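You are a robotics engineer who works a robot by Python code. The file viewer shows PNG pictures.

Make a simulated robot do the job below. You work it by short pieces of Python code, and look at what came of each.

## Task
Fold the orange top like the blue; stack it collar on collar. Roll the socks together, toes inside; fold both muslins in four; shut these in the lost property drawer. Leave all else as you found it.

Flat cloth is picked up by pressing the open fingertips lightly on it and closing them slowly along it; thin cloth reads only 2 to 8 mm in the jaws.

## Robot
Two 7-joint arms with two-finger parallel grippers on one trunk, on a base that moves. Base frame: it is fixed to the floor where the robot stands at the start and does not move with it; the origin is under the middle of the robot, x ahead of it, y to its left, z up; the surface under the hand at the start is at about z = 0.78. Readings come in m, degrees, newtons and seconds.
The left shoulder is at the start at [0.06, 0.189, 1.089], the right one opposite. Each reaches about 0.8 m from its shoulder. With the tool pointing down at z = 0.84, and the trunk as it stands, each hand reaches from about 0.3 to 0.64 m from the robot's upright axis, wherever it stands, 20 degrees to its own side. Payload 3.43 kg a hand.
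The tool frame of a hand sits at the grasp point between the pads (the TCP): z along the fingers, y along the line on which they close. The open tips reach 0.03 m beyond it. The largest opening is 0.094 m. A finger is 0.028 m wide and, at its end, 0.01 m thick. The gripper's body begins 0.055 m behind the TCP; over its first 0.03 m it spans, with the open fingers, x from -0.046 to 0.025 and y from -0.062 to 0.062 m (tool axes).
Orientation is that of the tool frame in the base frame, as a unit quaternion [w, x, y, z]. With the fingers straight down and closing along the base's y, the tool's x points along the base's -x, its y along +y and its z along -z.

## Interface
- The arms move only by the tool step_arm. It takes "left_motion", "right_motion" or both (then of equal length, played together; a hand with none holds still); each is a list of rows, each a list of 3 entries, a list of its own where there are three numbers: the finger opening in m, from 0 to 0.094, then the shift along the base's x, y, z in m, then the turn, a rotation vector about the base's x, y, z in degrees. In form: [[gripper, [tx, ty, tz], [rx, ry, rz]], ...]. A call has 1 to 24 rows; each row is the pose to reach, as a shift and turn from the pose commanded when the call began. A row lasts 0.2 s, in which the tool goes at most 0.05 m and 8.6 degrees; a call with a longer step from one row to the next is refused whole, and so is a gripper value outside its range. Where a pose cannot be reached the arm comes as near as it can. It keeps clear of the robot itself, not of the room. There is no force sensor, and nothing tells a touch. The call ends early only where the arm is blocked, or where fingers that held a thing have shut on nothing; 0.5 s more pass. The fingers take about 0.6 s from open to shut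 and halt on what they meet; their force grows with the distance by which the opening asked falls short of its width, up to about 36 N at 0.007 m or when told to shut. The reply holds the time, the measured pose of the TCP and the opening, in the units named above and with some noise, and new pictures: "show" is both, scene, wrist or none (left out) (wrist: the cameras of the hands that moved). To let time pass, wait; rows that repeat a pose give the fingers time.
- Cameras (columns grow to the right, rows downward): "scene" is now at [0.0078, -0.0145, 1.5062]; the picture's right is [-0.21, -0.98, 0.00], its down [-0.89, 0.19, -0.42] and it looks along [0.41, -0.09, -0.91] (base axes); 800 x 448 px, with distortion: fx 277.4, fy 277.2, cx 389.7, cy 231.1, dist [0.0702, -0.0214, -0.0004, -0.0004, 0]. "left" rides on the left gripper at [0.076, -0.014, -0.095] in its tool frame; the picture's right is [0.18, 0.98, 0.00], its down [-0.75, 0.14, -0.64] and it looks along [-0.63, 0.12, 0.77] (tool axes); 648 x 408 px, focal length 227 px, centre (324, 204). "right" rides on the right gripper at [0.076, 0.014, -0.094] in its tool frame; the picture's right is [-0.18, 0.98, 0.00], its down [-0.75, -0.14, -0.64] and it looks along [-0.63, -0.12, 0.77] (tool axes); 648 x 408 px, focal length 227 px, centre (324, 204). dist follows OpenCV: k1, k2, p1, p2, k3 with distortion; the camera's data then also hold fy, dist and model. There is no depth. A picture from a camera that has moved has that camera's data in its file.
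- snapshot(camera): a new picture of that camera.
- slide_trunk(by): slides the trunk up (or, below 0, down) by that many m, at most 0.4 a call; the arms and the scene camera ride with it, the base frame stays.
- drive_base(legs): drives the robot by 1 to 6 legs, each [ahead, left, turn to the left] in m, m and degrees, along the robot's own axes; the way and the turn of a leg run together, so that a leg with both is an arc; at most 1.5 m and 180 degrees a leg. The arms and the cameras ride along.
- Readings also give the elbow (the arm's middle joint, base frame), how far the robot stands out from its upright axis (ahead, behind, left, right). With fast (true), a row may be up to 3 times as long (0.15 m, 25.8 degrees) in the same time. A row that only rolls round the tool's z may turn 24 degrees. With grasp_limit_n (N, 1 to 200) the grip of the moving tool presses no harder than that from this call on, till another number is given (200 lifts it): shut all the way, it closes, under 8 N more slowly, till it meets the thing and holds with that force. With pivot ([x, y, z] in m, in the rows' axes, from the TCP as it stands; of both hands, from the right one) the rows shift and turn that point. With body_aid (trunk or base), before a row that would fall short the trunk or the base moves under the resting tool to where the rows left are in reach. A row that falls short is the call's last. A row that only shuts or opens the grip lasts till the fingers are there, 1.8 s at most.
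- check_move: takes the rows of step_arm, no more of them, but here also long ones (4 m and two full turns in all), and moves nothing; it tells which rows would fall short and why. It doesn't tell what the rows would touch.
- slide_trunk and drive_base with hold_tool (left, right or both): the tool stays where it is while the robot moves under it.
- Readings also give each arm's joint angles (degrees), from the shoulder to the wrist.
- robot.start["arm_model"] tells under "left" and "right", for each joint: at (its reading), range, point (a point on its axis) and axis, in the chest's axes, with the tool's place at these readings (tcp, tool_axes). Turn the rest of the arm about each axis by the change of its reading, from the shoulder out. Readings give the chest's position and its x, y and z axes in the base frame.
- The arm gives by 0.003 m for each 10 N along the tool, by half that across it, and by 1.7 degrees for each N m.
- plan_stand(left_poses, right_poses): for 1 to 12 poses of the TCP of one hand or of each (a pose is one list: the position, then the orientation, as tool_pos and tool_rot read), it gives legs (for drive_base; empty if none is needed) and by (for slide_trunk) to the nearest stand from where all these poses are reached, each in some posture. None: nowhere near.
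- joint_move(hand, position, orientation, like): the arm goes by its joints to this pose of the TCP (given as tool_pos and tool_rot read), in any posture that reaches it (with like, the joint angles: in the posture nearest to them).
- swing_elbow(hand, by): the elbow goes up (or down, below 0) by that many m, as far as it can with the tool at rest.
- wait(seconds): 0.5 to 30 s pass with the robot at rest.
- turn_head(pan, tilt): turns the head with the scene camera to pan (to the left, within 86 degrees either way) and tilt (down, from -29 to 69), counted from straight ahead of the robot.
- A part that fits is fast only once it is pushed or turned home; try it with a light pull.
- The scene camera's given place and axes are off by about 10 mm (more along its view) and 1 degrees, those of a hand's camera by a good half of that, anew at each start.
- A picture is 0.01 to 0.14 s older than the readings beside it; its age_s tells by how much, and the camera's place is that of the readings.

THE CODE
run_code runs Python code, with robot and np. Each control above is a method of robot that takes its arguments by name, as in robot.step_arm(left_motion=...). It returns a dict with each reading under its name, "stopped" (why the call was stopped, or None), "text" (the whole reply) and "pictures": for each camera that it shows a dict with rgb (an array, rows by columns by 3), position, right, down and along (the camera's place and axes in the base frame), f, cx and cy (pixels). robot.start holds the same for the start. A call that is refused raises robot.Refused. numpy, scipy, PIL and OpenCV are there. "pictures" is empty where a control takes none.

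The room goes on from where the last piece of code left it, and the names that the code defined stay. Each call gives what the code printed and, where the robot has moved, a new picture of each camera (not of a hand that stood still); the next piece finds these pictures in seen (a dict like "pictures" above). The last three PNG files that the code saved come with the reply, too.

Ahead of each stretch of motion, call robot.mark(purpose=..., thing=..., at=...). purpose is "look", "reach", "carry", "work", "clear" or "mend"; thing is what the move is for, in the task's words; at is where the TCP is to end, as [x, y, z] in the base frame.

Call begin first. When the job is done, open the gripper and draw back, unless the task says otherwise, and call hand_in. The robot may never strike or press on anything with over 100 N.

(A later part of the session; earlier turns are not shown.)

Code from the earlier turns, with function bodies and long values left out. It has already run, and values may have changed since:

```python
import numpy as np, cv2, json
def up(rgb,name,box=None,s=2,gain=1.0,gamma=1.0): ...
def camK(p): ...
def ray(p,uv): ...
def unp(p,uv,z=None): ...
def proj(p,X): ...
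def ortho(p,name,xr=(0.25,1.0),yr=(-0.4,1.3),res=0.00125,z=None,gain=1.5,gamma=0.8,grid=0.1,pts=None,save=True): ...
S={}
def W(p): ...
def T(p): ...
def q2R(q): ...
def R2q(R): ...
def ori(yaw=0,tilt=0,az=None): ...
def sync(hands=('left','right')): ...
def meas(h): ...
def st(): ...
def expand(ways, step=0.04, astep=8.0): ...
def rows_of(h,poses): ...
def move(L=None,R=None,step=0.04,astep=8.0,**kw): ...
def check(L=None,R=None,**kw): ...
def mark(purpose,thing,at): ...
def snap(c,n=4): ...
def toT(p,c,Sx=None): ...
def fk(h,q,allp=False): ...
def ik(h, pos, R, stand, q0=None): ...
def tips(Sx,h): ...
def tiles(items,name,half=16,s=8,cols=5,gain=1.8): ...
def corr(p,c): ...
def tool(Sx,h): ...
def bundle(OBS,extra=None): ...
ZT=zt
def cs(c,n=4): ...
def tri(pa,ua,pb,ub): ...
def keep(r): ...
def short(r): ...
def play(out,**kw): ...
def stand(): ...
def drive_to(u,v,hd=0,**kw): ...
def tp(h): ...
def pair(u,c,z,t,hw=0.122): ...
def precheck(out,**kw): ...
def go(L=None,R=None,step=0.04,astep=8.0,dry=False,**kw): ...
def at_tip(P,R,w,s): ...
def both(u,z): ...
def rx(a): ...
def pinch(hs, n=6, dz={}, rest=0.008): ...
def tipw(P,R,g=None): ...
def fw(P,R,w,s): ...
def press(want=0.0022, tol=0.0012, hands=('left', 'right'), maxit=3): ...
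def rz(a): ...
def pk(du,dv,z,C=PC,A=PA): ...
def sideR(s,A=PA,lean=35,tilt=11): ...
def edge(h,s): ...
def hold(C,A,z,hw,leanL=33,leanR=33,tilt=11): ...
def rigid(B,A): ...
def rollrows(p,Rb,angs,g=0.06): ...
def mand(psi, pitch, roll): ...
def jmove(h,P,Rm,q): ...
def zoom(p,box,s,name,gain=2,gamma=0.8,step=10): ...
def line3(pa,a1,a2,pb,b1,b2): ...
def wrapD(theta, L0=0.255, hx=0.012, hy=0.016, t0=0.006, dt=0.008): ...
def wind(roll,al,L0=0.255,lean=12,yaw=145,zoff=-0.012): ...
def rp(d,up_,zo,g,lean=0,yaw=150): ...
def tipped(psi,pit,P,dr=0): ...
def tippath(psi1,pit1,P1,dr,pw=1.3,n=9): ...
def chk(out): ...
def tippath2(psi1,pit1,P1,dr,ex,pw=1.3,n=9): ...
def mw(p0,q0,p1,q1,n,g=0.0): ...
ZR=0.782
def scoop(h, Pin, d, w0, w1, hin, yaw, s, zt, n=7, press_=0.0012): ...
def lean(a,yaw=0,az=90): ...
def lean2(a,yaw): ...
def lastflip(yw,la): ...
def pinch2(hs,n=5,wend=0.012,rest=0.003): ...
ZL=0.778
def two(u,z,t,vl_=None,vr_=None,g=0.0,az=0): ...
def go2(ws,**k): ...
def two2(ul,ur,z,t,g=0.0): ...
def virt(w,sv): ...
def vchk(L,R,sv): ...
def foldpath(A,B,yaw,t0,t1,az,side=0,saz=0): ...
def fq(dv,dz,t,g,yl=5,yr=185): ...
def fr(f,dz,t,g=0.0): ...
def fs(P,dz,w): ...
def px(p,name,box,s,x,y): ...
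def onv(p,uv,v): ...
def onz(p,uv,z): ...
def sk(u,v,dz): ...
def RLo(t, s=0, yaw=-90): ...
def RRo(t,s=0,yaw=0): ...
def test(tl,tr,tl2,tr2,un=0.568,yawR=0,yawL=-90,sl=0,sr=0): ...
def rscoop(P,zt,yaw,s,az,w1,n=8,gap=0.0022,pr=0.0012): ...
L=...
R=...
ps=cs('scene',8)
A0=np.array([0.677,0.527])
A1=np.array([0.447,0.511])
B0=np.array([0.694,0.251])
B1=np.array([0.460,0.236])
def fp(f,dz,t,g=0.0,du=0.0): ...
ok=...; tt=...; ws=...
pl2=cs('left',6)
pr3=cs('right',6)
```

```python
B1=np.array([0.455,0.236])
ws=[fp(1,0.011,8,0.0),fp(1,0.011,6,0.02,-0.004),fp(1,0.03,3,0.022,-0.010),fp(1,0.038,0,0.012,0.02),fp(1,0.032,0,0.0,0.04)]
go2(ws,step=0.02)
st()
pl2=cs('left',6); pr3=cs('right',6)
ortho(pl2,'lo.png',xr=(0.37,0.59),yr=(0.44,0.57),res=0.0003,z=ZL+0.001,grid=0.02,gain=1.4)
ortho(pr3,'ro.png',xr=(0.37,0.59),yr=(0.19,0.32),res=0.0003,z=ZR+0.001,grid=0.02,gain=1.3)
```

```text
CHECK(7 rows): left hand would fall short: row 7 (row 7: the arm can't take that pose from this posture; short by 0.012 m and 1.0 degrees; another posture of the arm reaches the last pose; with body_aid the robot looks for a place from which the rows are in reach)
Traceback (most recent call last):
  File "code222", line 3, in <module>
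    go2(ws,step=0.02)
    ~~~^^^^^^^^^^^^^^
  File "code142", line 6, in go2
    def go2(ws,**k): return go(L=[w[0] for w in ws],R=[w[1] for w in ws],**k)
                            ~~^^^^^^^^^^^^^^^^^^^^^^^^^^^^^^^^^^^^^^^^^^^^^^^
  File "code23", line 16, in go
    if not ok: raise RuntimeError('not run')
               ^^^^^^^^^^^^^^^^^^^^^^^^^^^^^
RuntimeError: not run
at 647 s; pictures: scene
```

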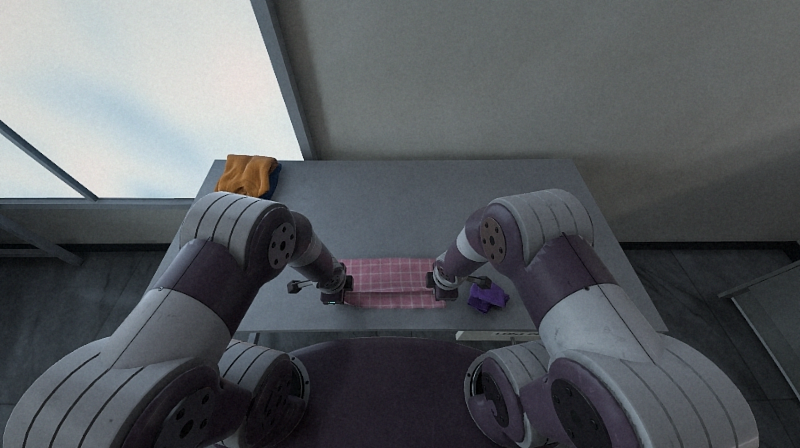

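```python
print(T(S['left_elbow']),T(S['right_elbow']))
for name,ws in {'a':[fp(1,0.011,8,0.0),fp(1,0.011,6,0.02,-0.004),fp(1,0.03,3,0.022,-0.010),fp(1,0.038,1,0.012,0.01),fp(1,0.036,0,0.006,0.025),fp(1,0.032,0,0.0,0.04)],
 'b':[fp(1,0.011,7,0.0),fp(1,0.011,3,0.02,-0.004),fp(1,0.03,0,0.022,-0.008),fp(1,0.038,-2,0.012,0.02),fp(1,0.032,-2,0.0,0.04)],
 'c':[fp(1,0.011,9,0.0),fp(1,0.012,9,0.02,-0.004),fp(1,0.03,8,0.022,-0.008),fp(1,0.038,5,0.012,0.02),fp(1,0.032,2,0.0,0.04)]}.items():
    print(name,chk(expand({'left':[w[0] for w in ws],'right':[w[1] for w in ws]},0.015)))
```

```text
[0.31526155 0.53452948 1.2793    ] [0.31920218 0.21688425 1.2811    ]
a (True, 'every row is in reach')
b (False, "left hand would fall short: row 7, 9 (row 7: the arm can't take that pose from this posture; short by 0.009 m and 1.0 degrees; another posture of the arm reaches the last pose; with body_aid the robot looks for a place from which the rows are in reach)")
c (True, 'every row is in reach')
at 647 s; pictures: scene
```

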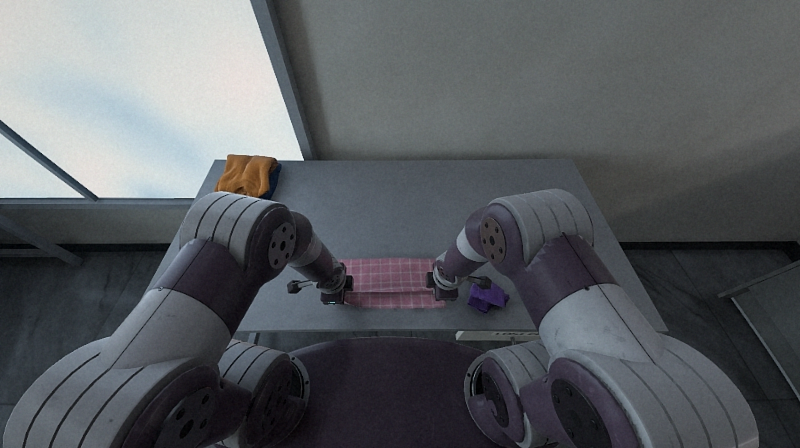

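```python
ws=[fp(1,0.011,8,0.0),fp(1,0.011,6,0.02,-0.004),fp(1,0.03,3,0.022,-0.010),fp(1,0.038,1,0.012,0.01),fp(1,0.036,0,0.006,0.025),fp(1,0.032,0,0.0,0.04)]
go2(ws,step=0.015)
st()
pl2=cs('left',6); pr3=cs('right',6)
ortho(pl2,'lo.png',xr=(0.37,0.59),yr=(0.44,0.57),res=0.0003,z=ZL+0.001,grid=0.02,gain=1.4)
ortho(pr3,'ro.png',xr=(0.37,0.59),yr=(0.19,0.32),res=0.0003,z=ZR+0.001,grid=0.02,gain=1.3)
```

```text
left T [0.487  0.5114 0.8404] err [0.  0.4 0.4] z [ 0.   -0.01 -1.  ] y [1. 0. 0.] w 0.0 [-10.3, 43.6, 7.3, 125.7, 5.7, 3.3, -85.3]
right T [0.4943 0.236  0.8446] err [-0.7 -0.   0.6] z [-0. -0. -1.] y [-1.  0.  0.] w 0.0 [-8.5, 32.1, 26.8, 112.7, -0.1, 8.4, -81.4]
baseT [0.122 0.38 ] 0.0 chest z 1.1257 head [0.0, 55.0] t 650.3
at 650 s; pictures: scene, right, left, lo.png, ro.png
```

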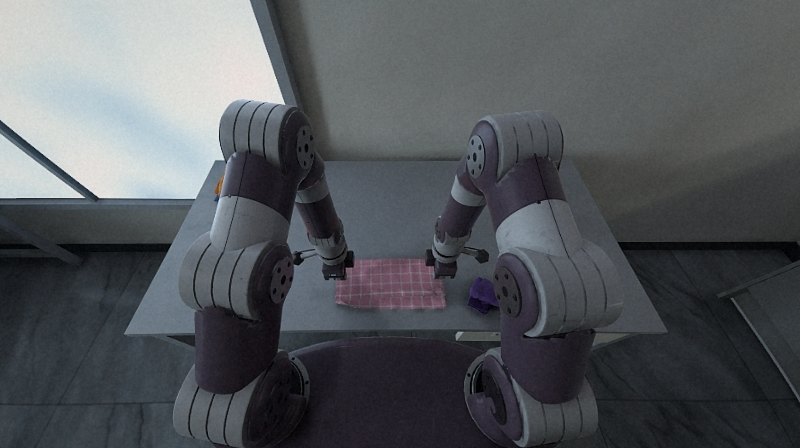

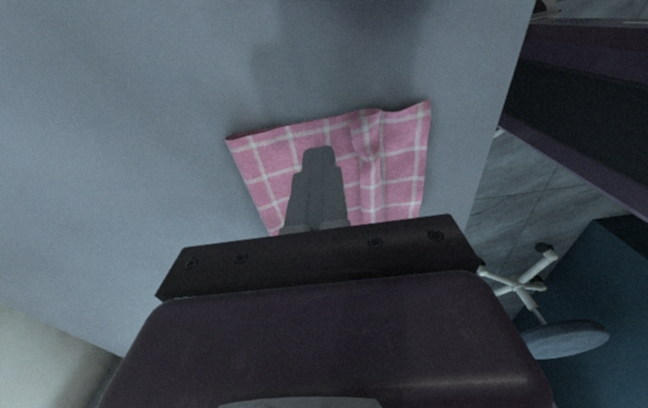

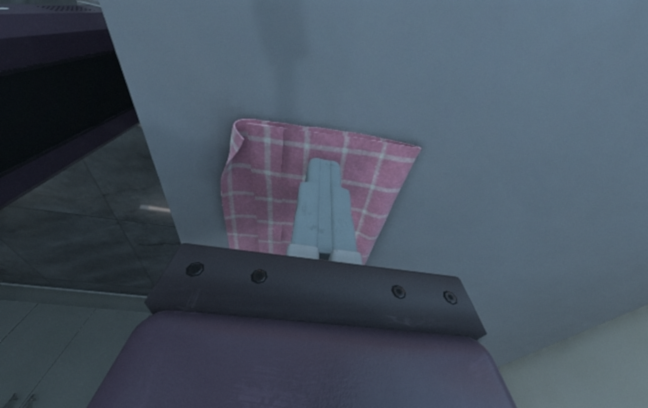

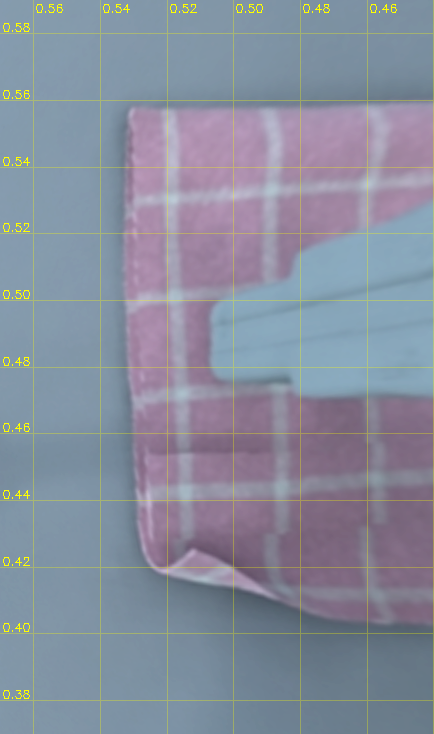

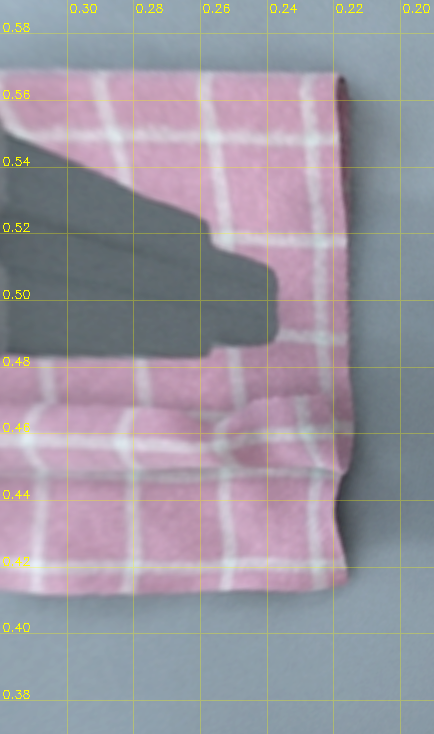

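```python
oL=rscoop((0.476,0.514),ZL+0.0008,-90,1,180,0.085,9,gap=0.0014); oR=rscoop((0.489,0.234),ZR+0.0014,90,-1,180,0.085,9,gap=0.0014)
a=expand({'left':[(oL[0][0]+[0.002,0,0.012],oL[0][1],0.0),tuple(oL[0])],'right':[(oR[0][0]+[0.002,0,0.012],oR[0][1],0.0),tuple(oR[0])]},0.02)
o={'left':a['left']+[oL[0]]+oL[1:],'right':a['right']+[oR[0]]+oR[1:]}
ok,tx=chk(o); print(ok,tx)
if ok:
    play(o)
    st()
    pl2=cs('left',4); pr3=cs('right',4); ps=cs('scene',8)
    up(pl2['rgb'],'l.png',(200,80,460,240),4,1.6,0.9)
    up(pr3['rgb'],'r.png',(200,80,460,240),4,1.4,0.9)
    ortho(ps,'so.png',xr=(0.36,0.62),yr=(0.18,0.58),res=0.0004,z=ZT+0.002,grid=0.05,gain=1.5)
```

```text
True every row is in reach
left T [0.4348 0.5138 0.8102] err [ 0.8 -0.2  1.8] z [-0. -0. -1.] y [ 1.  0. -0.] w 0.0848 [-11.9, 20.7, 53.0, 105.8, 26.6, 0.6, -104.6]
right T [0.4465 0.2341 0.814 ] err [-0.4  0.1  1. ] z [-0.01 -0.   -1.  ] y [-1.   -0.    0.01] w 0.0851 [-9.6, 28.4, 40.6, 111.7, 5.1, 0.0, -85.5]
baseT [0.122 0.38 ] 0.0 chest z 1.1259 head [0.0, 55.0] t 653.5
at 653 s; pictures: scene, right, left, l.png, r.png, so.png
```

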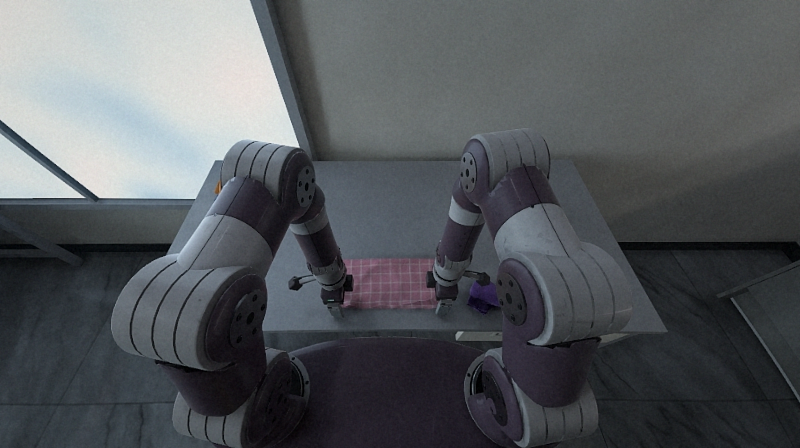

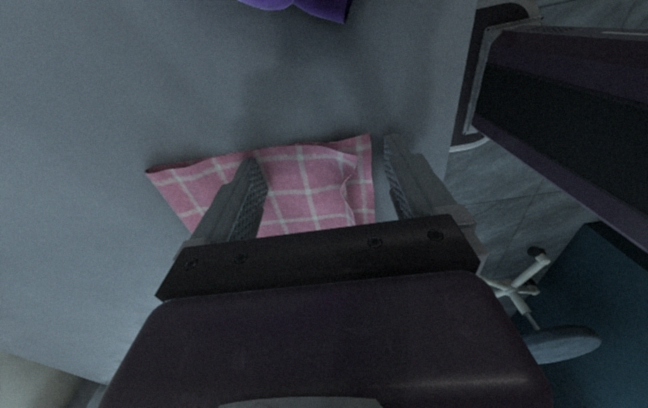

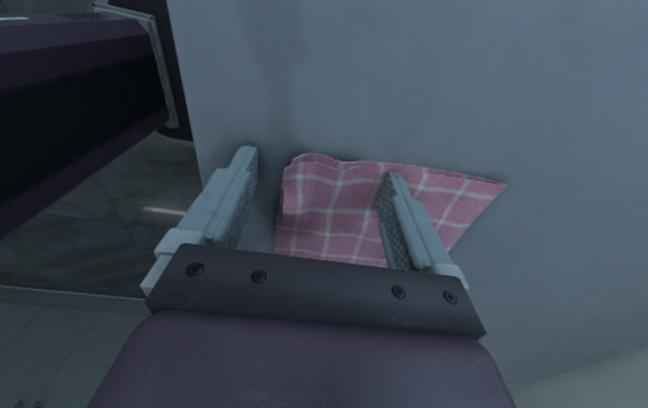

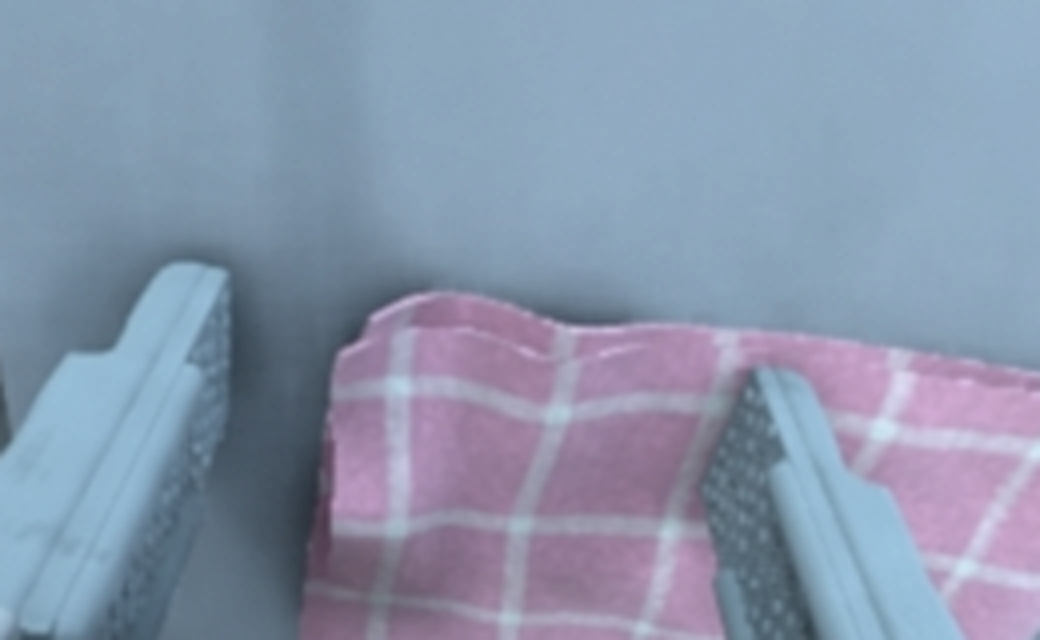

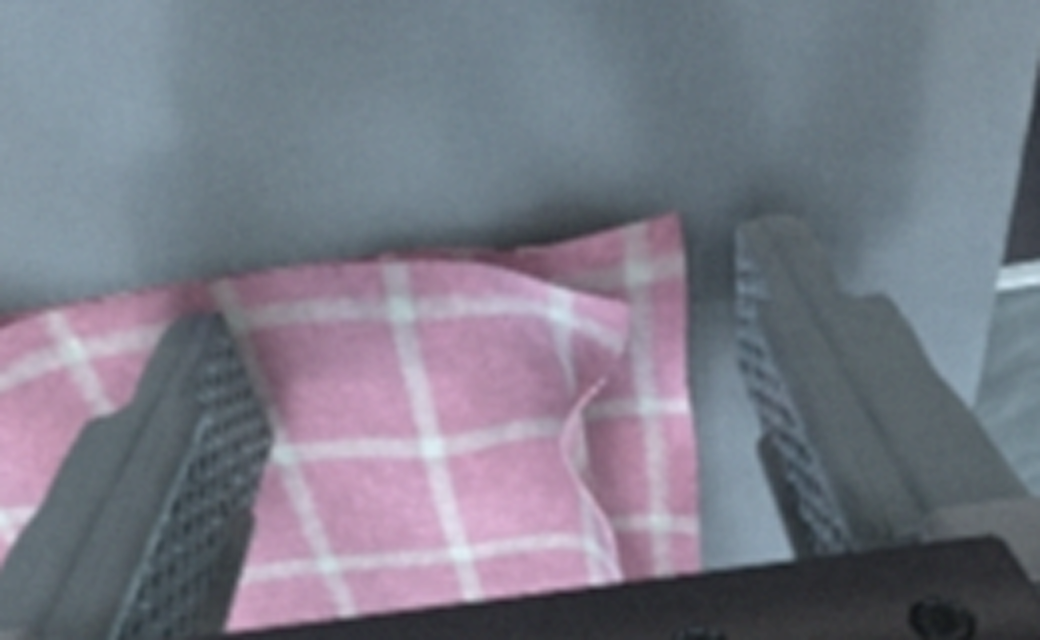

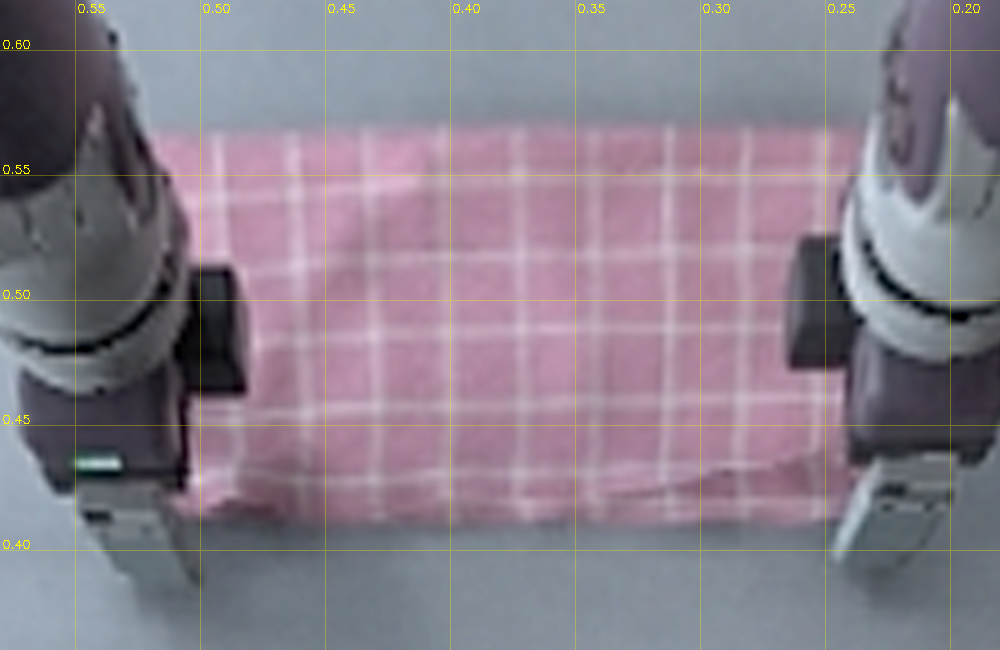

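```python
mark('reach','pink muslin',(0.425,0.525,0.845))
go(L=[tipw((0.437,0.514,ZL+0.03),ori(-90,0),0.085),tipw((0.50,0.55,ZL+0.07),ori(-115,0),0.05)],R=[tipw((0.449,0.234,ZR+0.03),ori(90,0),0.085),tipw((0.47,0.29,ZR+0.07),ori(65,0),0.05)],step=0.035)
drive_to(0.068,0.318)
L=[tipw((0.51,0.52,ZL+0.06),ori(-140,0),0.035),tipw((0.545,0.525,ZL+0.04),lean(-2.5,-160),0.03)]
R=[tipw((0.41,0.38,ZR+0.06),ori(30,0),0.035),tipw((0.428,0.525,ZR+0.035),lean(-3,0),0.03)]
go(L=L,R=R,step=0.035)
st()
pl2=cs('left',6); pr3=cs('right',6)
ortho(pl2,'lo.png',xr=(0.44,0.60),yr=(0.44,0.57),res=0.00025,z=ZL+0.002,grid=0.02,gain=1.4)
ortho(pr3,'ro.png',xr=(0.38,0.54),yr=(0.44,0.57),res=0.00025,z=ZR+0.002,grid=0.02,gain=1.3)
up(pr3['rgb'],'r.png',(220,80,420,220),5,1.4,0.9)
```

```text
left T [0.5444 0.5264 0.8479] err [-0.6  0.1 -0.1] z [ 0.   -0.05 -1.  ] y [ 0.34 -0.94  0.05] w 0.0316 [3.9, 47.2, 11.9, 96.4, 6.4, 24.7, -169.6]
right T [0.4282 0.5258 0.8469] err [ 0.2 -0.8 -0.1] z [ 0.   -0.05 -1.  ] y [ 0.    1.   -0.05] w 0.0313 [-53.8, 57.9, 12.8, 67.2, -2.7, 44.4, 55.9]
baseT [0.071 0.32 ] 0.0 chest z 1.1259 head [0.0, 55.0] t 659.9
at 660 s; pictures: scene, right, left, lo.png, ro.png, r.png
```

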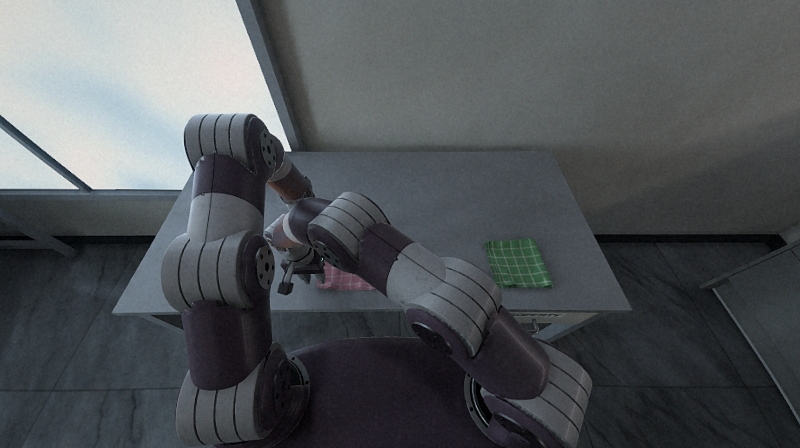

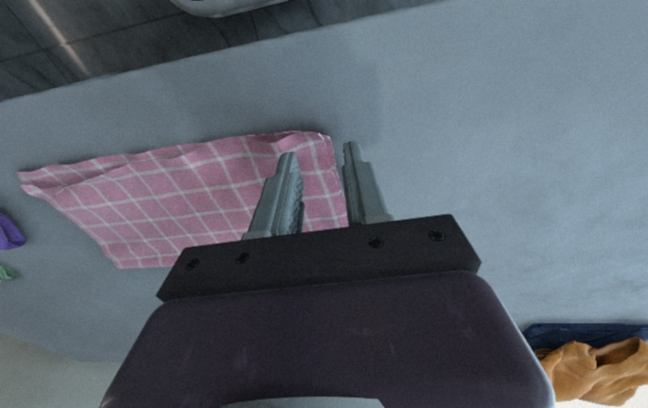

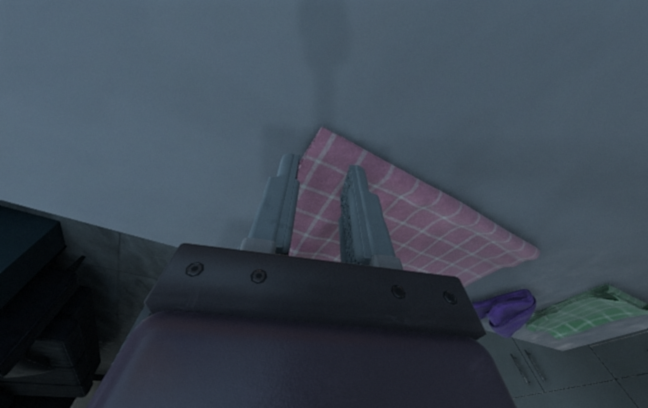

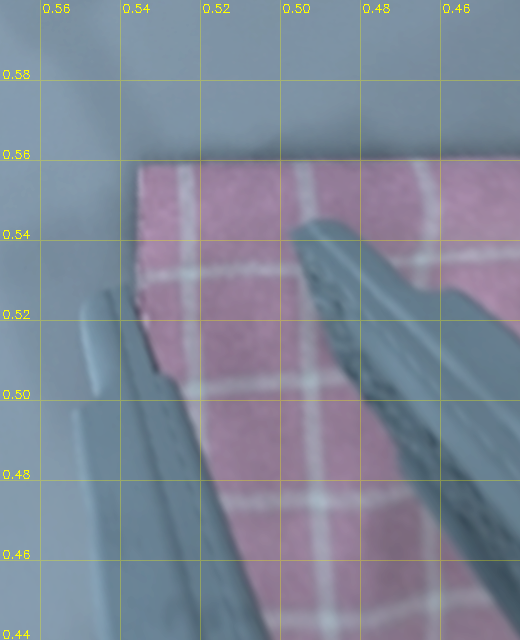

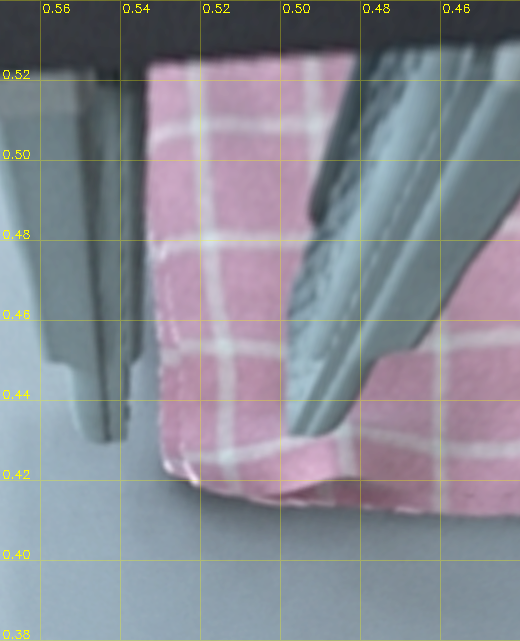

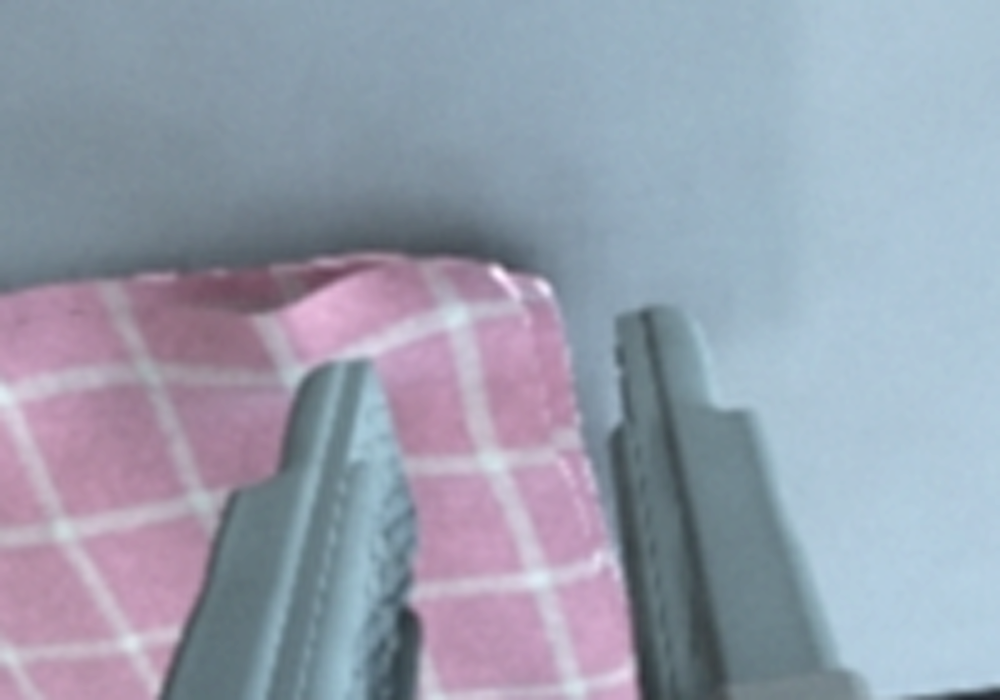

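```python
go(L=[tipw((0.546,0.526,ZL+0.012),lean(-2.5,-160),0.03),tipw((0.546,0.526,ZL-0.001),lean(-2.5,-160),0.03)],
   R=[tipw((0.429,0.5205,ZR+0.012),lean(-2.8,0),0.03),tipw((0.429,0.5205,ZR-0.0003),lean(-2.8,0),0.03)],step=0.02)
press(0.0022,0.0012)
pr3=cs('right',4)
up(pr3['rgb'],'r0.png',(240,100,400,210),6,1.4,0.9)
pinch2({'left':1,'right':-1},7)
st()
pl2=cs('left',4); pr3=cs('right',4)
up(pl2['rgb'],'l.png',(250,110,410,220),6,1.6,0.9)
up(pr3['rgb'],'r.png',(240,100,400,210),6,1.4,0.9)
```

```text
press {'left': (np.float64(0.8085), np.float64(1.5)), 'right': (np.float64(0.8139), np.float64(2.2))}
left T [0.5495 0.5154 0.8089] err [-1.1  0.7  1.4] z [-0.   -0.05 -1.  ] y [ 0.35 -0.94  0.04] w 0.0016 [2.3, 53.4, 13.0, 91.6, 6.7, 22.3, -168.4]
right T [0.4297 0.5094 0.8141] err [0.7 0.9 1.8] z [ 0.   -0.05 -1.  ] y [-0.01  1.   -0.05] w 0.0027 [-52.5, 59.8, 15.1, 67.9, -3.1, 39.4, 54.7]
baseT [0.071 0.32 ] 0.0 chest z 1.1261 head [0.0, 55.0] t 662.8
at 663 s; pictures: scene, right, left, r0.png, l.png, r.png
```

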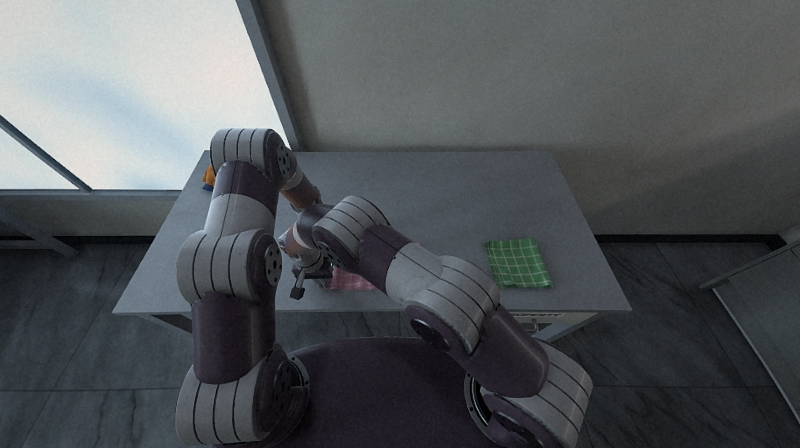

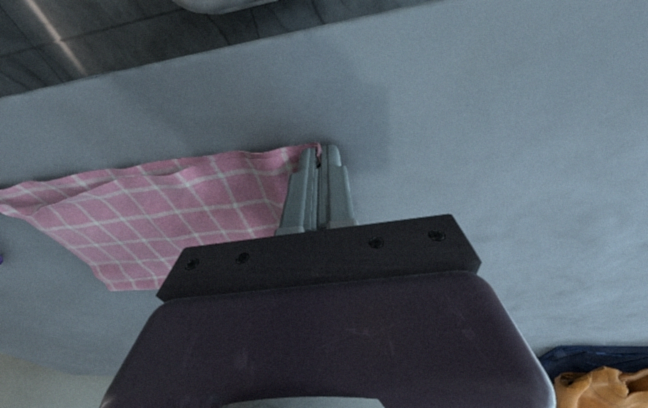

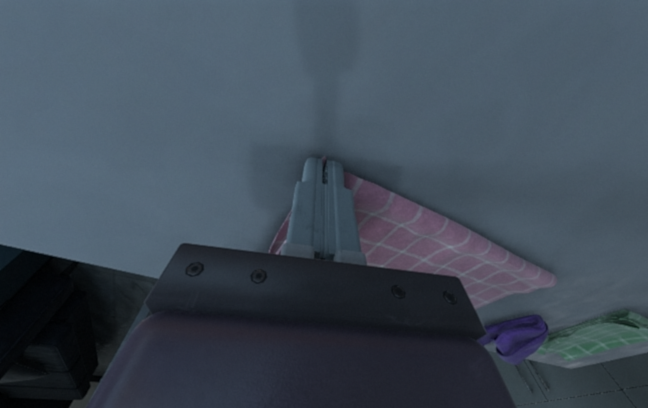

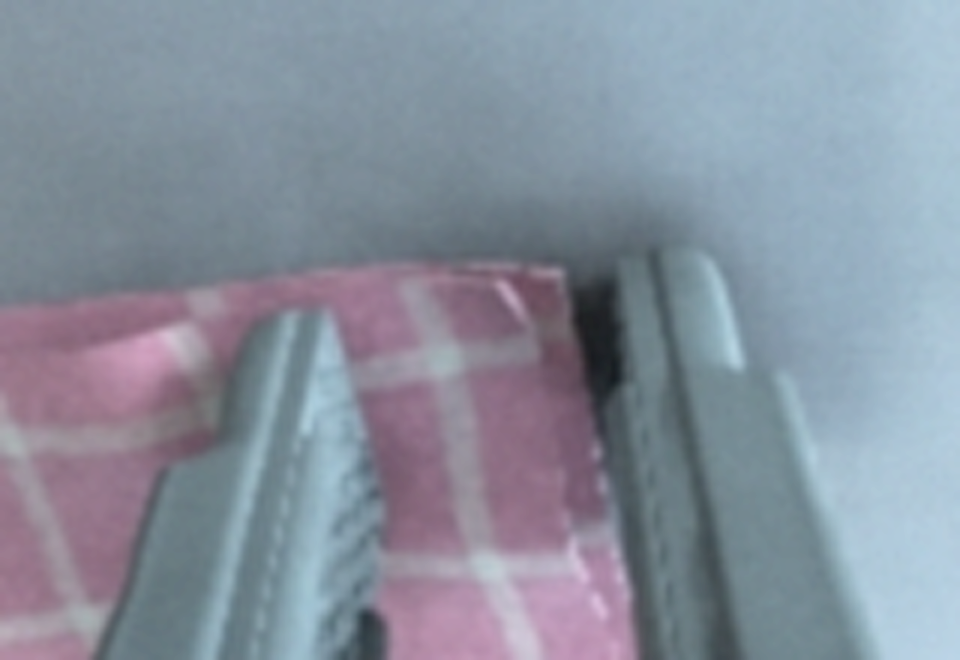

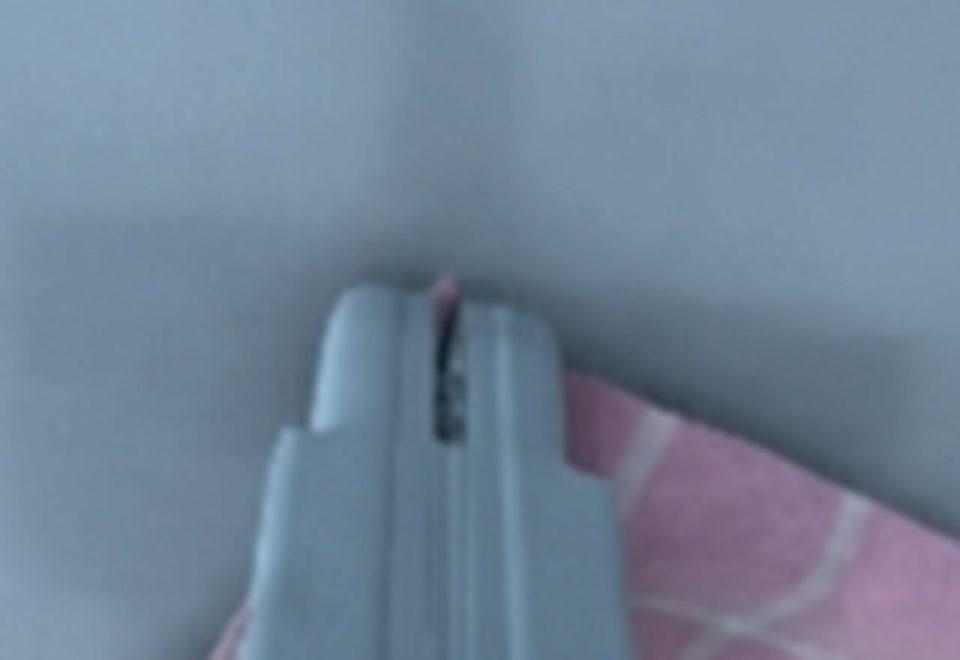

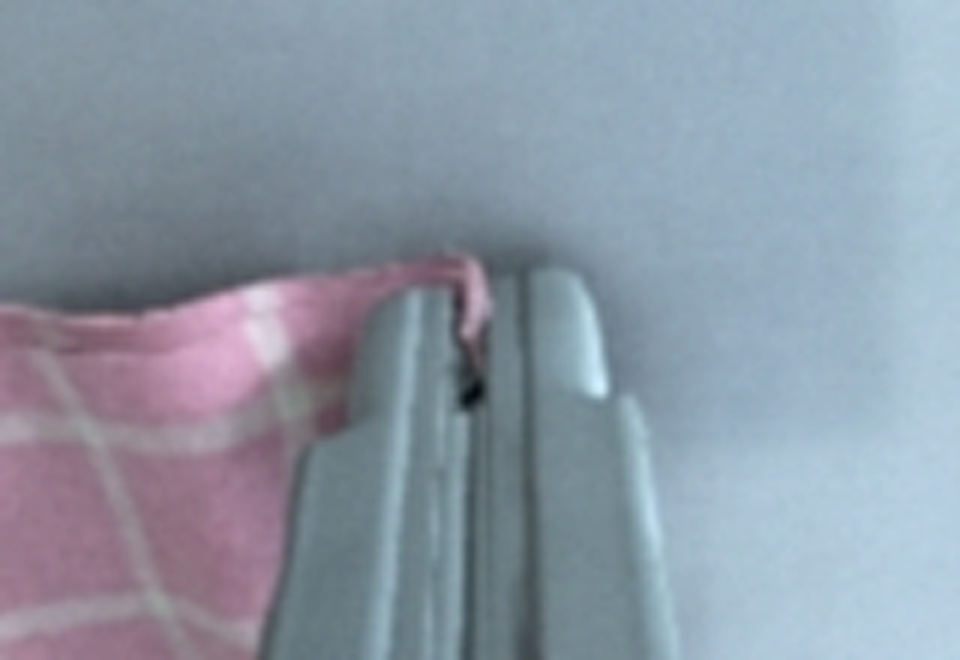

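```python
mark('work','pink muslin',(0.428,0.242,0.82))
F0=np.array([0.550,0.513]); F1=np.array([0.550,0.243]); N0=np.array([0.429,0.507]); N1=np.array([0.428,0.241])
def fp(f,dz,t,g=0.0,dv=0.0,yl=-165,yr=0):
    return tipw([*(F0+(F1-F0)*f+[0,dv]),ZL+dz],lean(t,yl),g),tipw([*(N0+(N1-N0)*f+[0,dv]),ZR+dz],lean(t,yr),g)
go2([fp(0.03,0.025,-2,yl=-161),fp(0.15,0.06,0,yl=-165)],step=0.02)
st()
pl2=cs('left',4); pr3=cs('right',4)
up(pl2['rgb'],'l.png',(200,60,520,280),4,1.6,0.9)
up(pr3['rgb'],'r.png',(120,60,440,280),4,1.4,0.9)
```

```text
left T [0.5493 0.4727 0.868 ] err [-0.7  0.2 -0. ] z [-0.  0. -1.] y [ 0.26 -0.97 -0.  ] w 0.0016 [-4.8, 45.1, 11.3, 95.8, -0.3, 27.9, -160.0]
right T [0.4292 0.4661 0.8726] err [ 0.4 -1.   0.6] z [ 0.01 -0.   -1.  ] y [-0.  1. -0.] w 0.0027 [-48.6, 43.9, 19.2, 82.5, -0.8, 34.3, 49.3]
baseT [0.071 0.32 ] 0.0 chest z 1.1259 head [0.0, 55.0] t 664.3
at 664 s; pictures: scene, right, left, l.png, r.png
```

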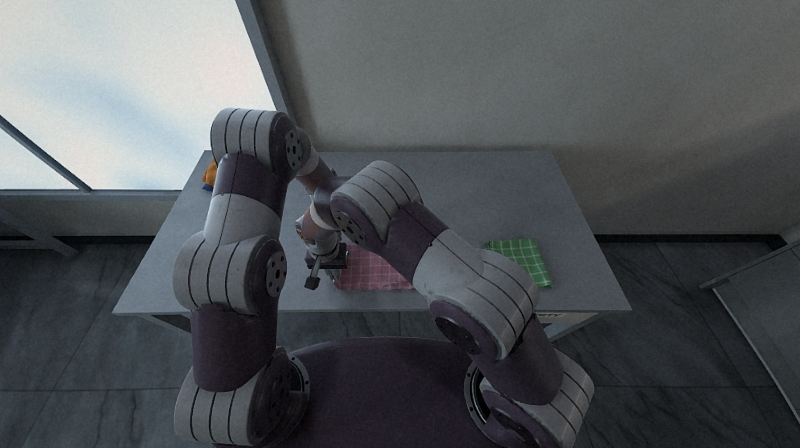

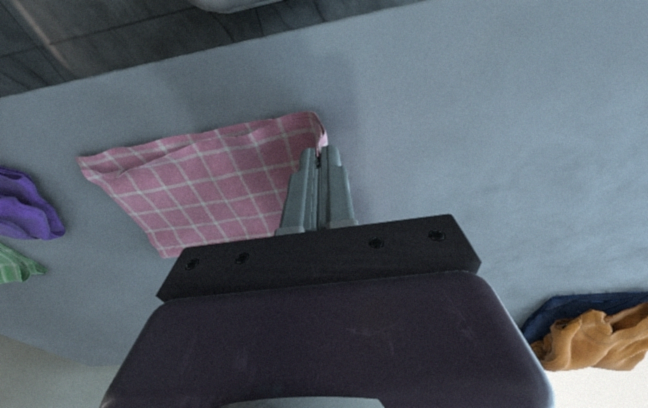

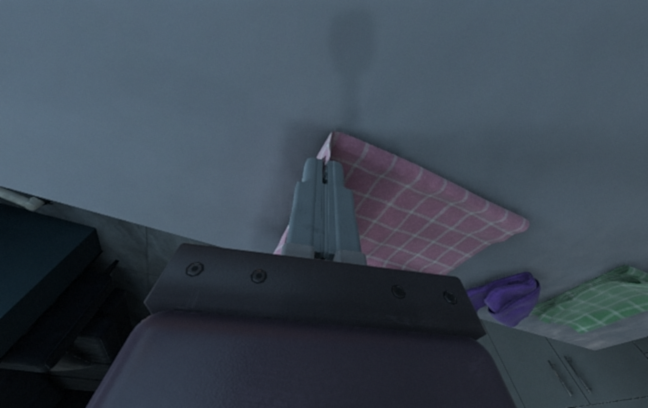

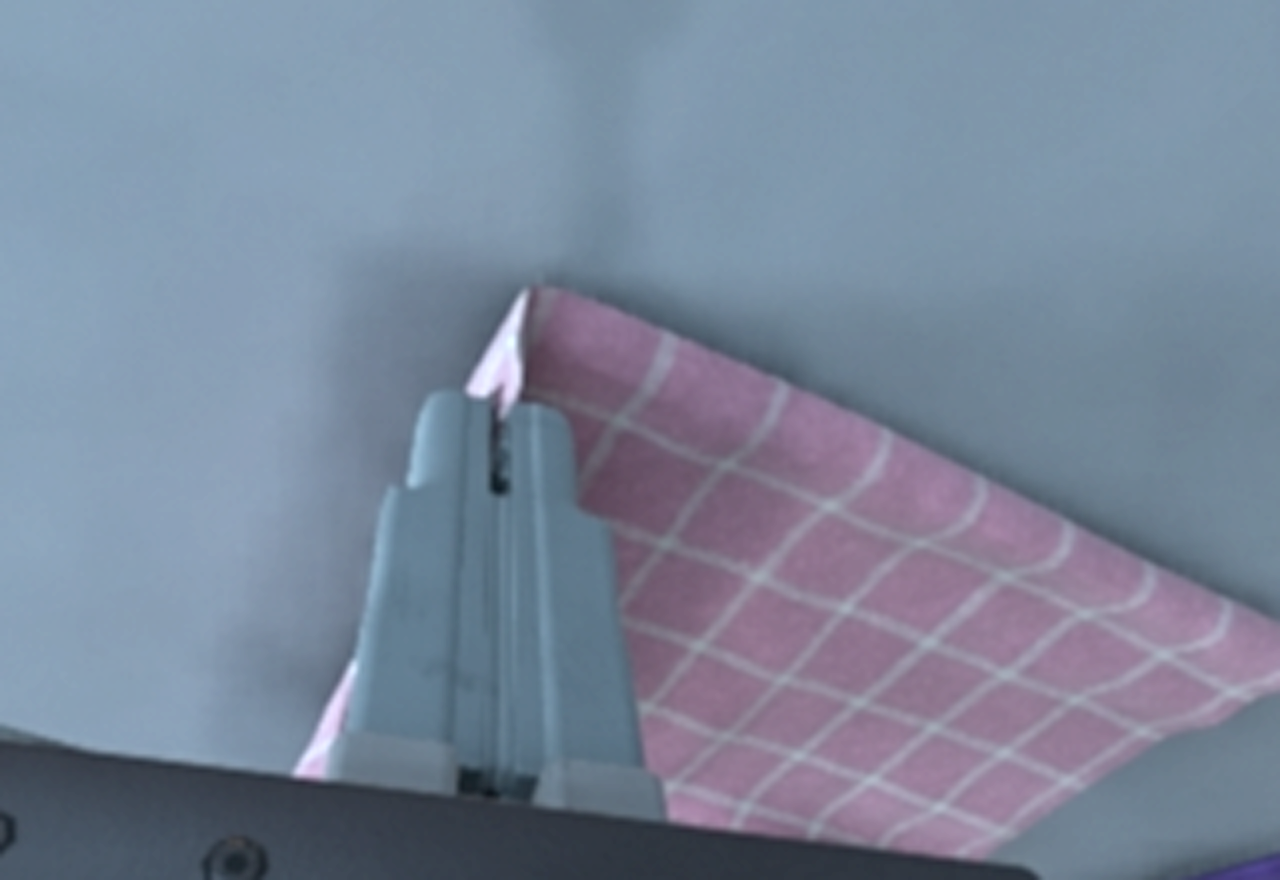

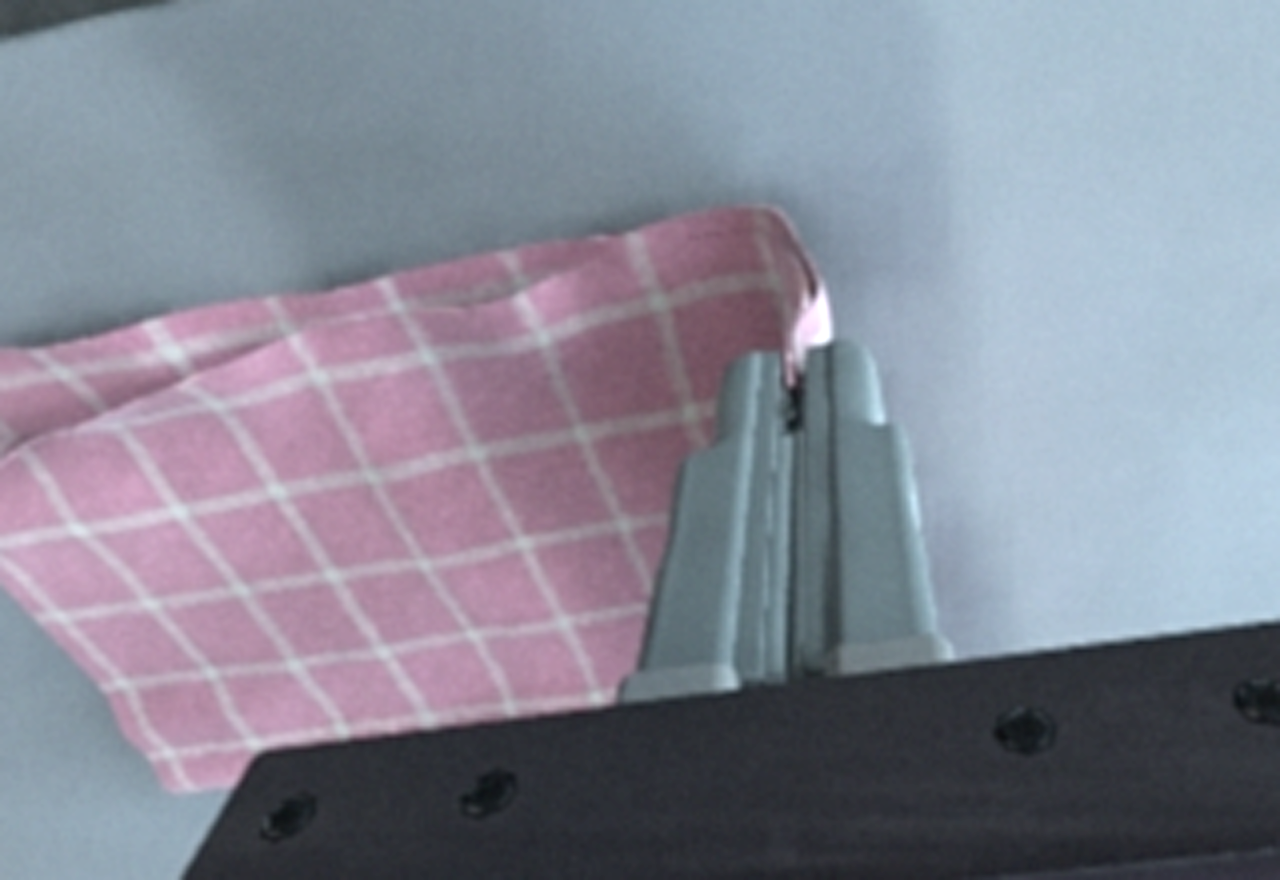

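```python
def fp(f,dz,t,g=0.0,dv=0.0,yl=-175,yr=-3,du=0.0):
    return tipw([*(F0+(F1-F0)*f+[du,dv]),ZL+dz],lean(t,yl),g),tipw([*(N0+(N1-N0)*f+[du,dv]),ZR+dz],lean(t,yr),g)
for tt in (9,6,3,0):
    ws=[fp(0.32,0.085,tt*0.2,yl=-168),fp(0.5,0.093,tt*0.4,yl=-172,du=0.003),fp(0.75,0.07,tt*0.8,yl=-178,du=0.008),fp(0.93,0.035,tt,yl=-180,du=0.009),fp(1.0,0.013,tt,yl=-180)]
    ws2=[fp(1,0.009,tt*0.6,0.016,yl=-180),fp(1,0.008,2,0.016,-0.03,yl=-180)]
    ok,tx=chk(expand({'left':[w[0] for w in ws+ws2],'right':[w[1] for w in ws+ws2]},0.022))
    print(tt,ok,tx[:150])
    if ok: break
go2(ws,step=0.022)
st()
pl2=cs('left',4); pr3=cs('right',4)
up(pl2['rgb'],'l.png',(130,40,450,260),4,1.6,0.9)
up(pr3['rgb'],'r.png',(230,40,550,260),4,1.4,0.9)
```

```text
9 True every row is in reach
left T [0.5492 0.2368 0.8204] err [-0.8 -1.5 -0.2] z [-0.    0.16 -0.99] y [ 0.   -0.99 -0.16] w 0.0016 [-35.8, 68.1, 4.0, 65.8, -9.7, 48.0, -137.3]
right T [0.4283 0.2338 0.8255] err [ 0.3 -2.5  0.9] z [ 0.01  0.15 -0.99] y [0.05 0.99 0.15] w 0.0027 [-14.2, 19.2, 54.9, 93.9, 41.7, 12.5, -23.8]
baseT [0.071 0.32 ] 0.0 chest z 1.1259 head [0.0, 55.0] t 667.8
at 668 s; pictures: scene, right, left, l.png, r.png
```

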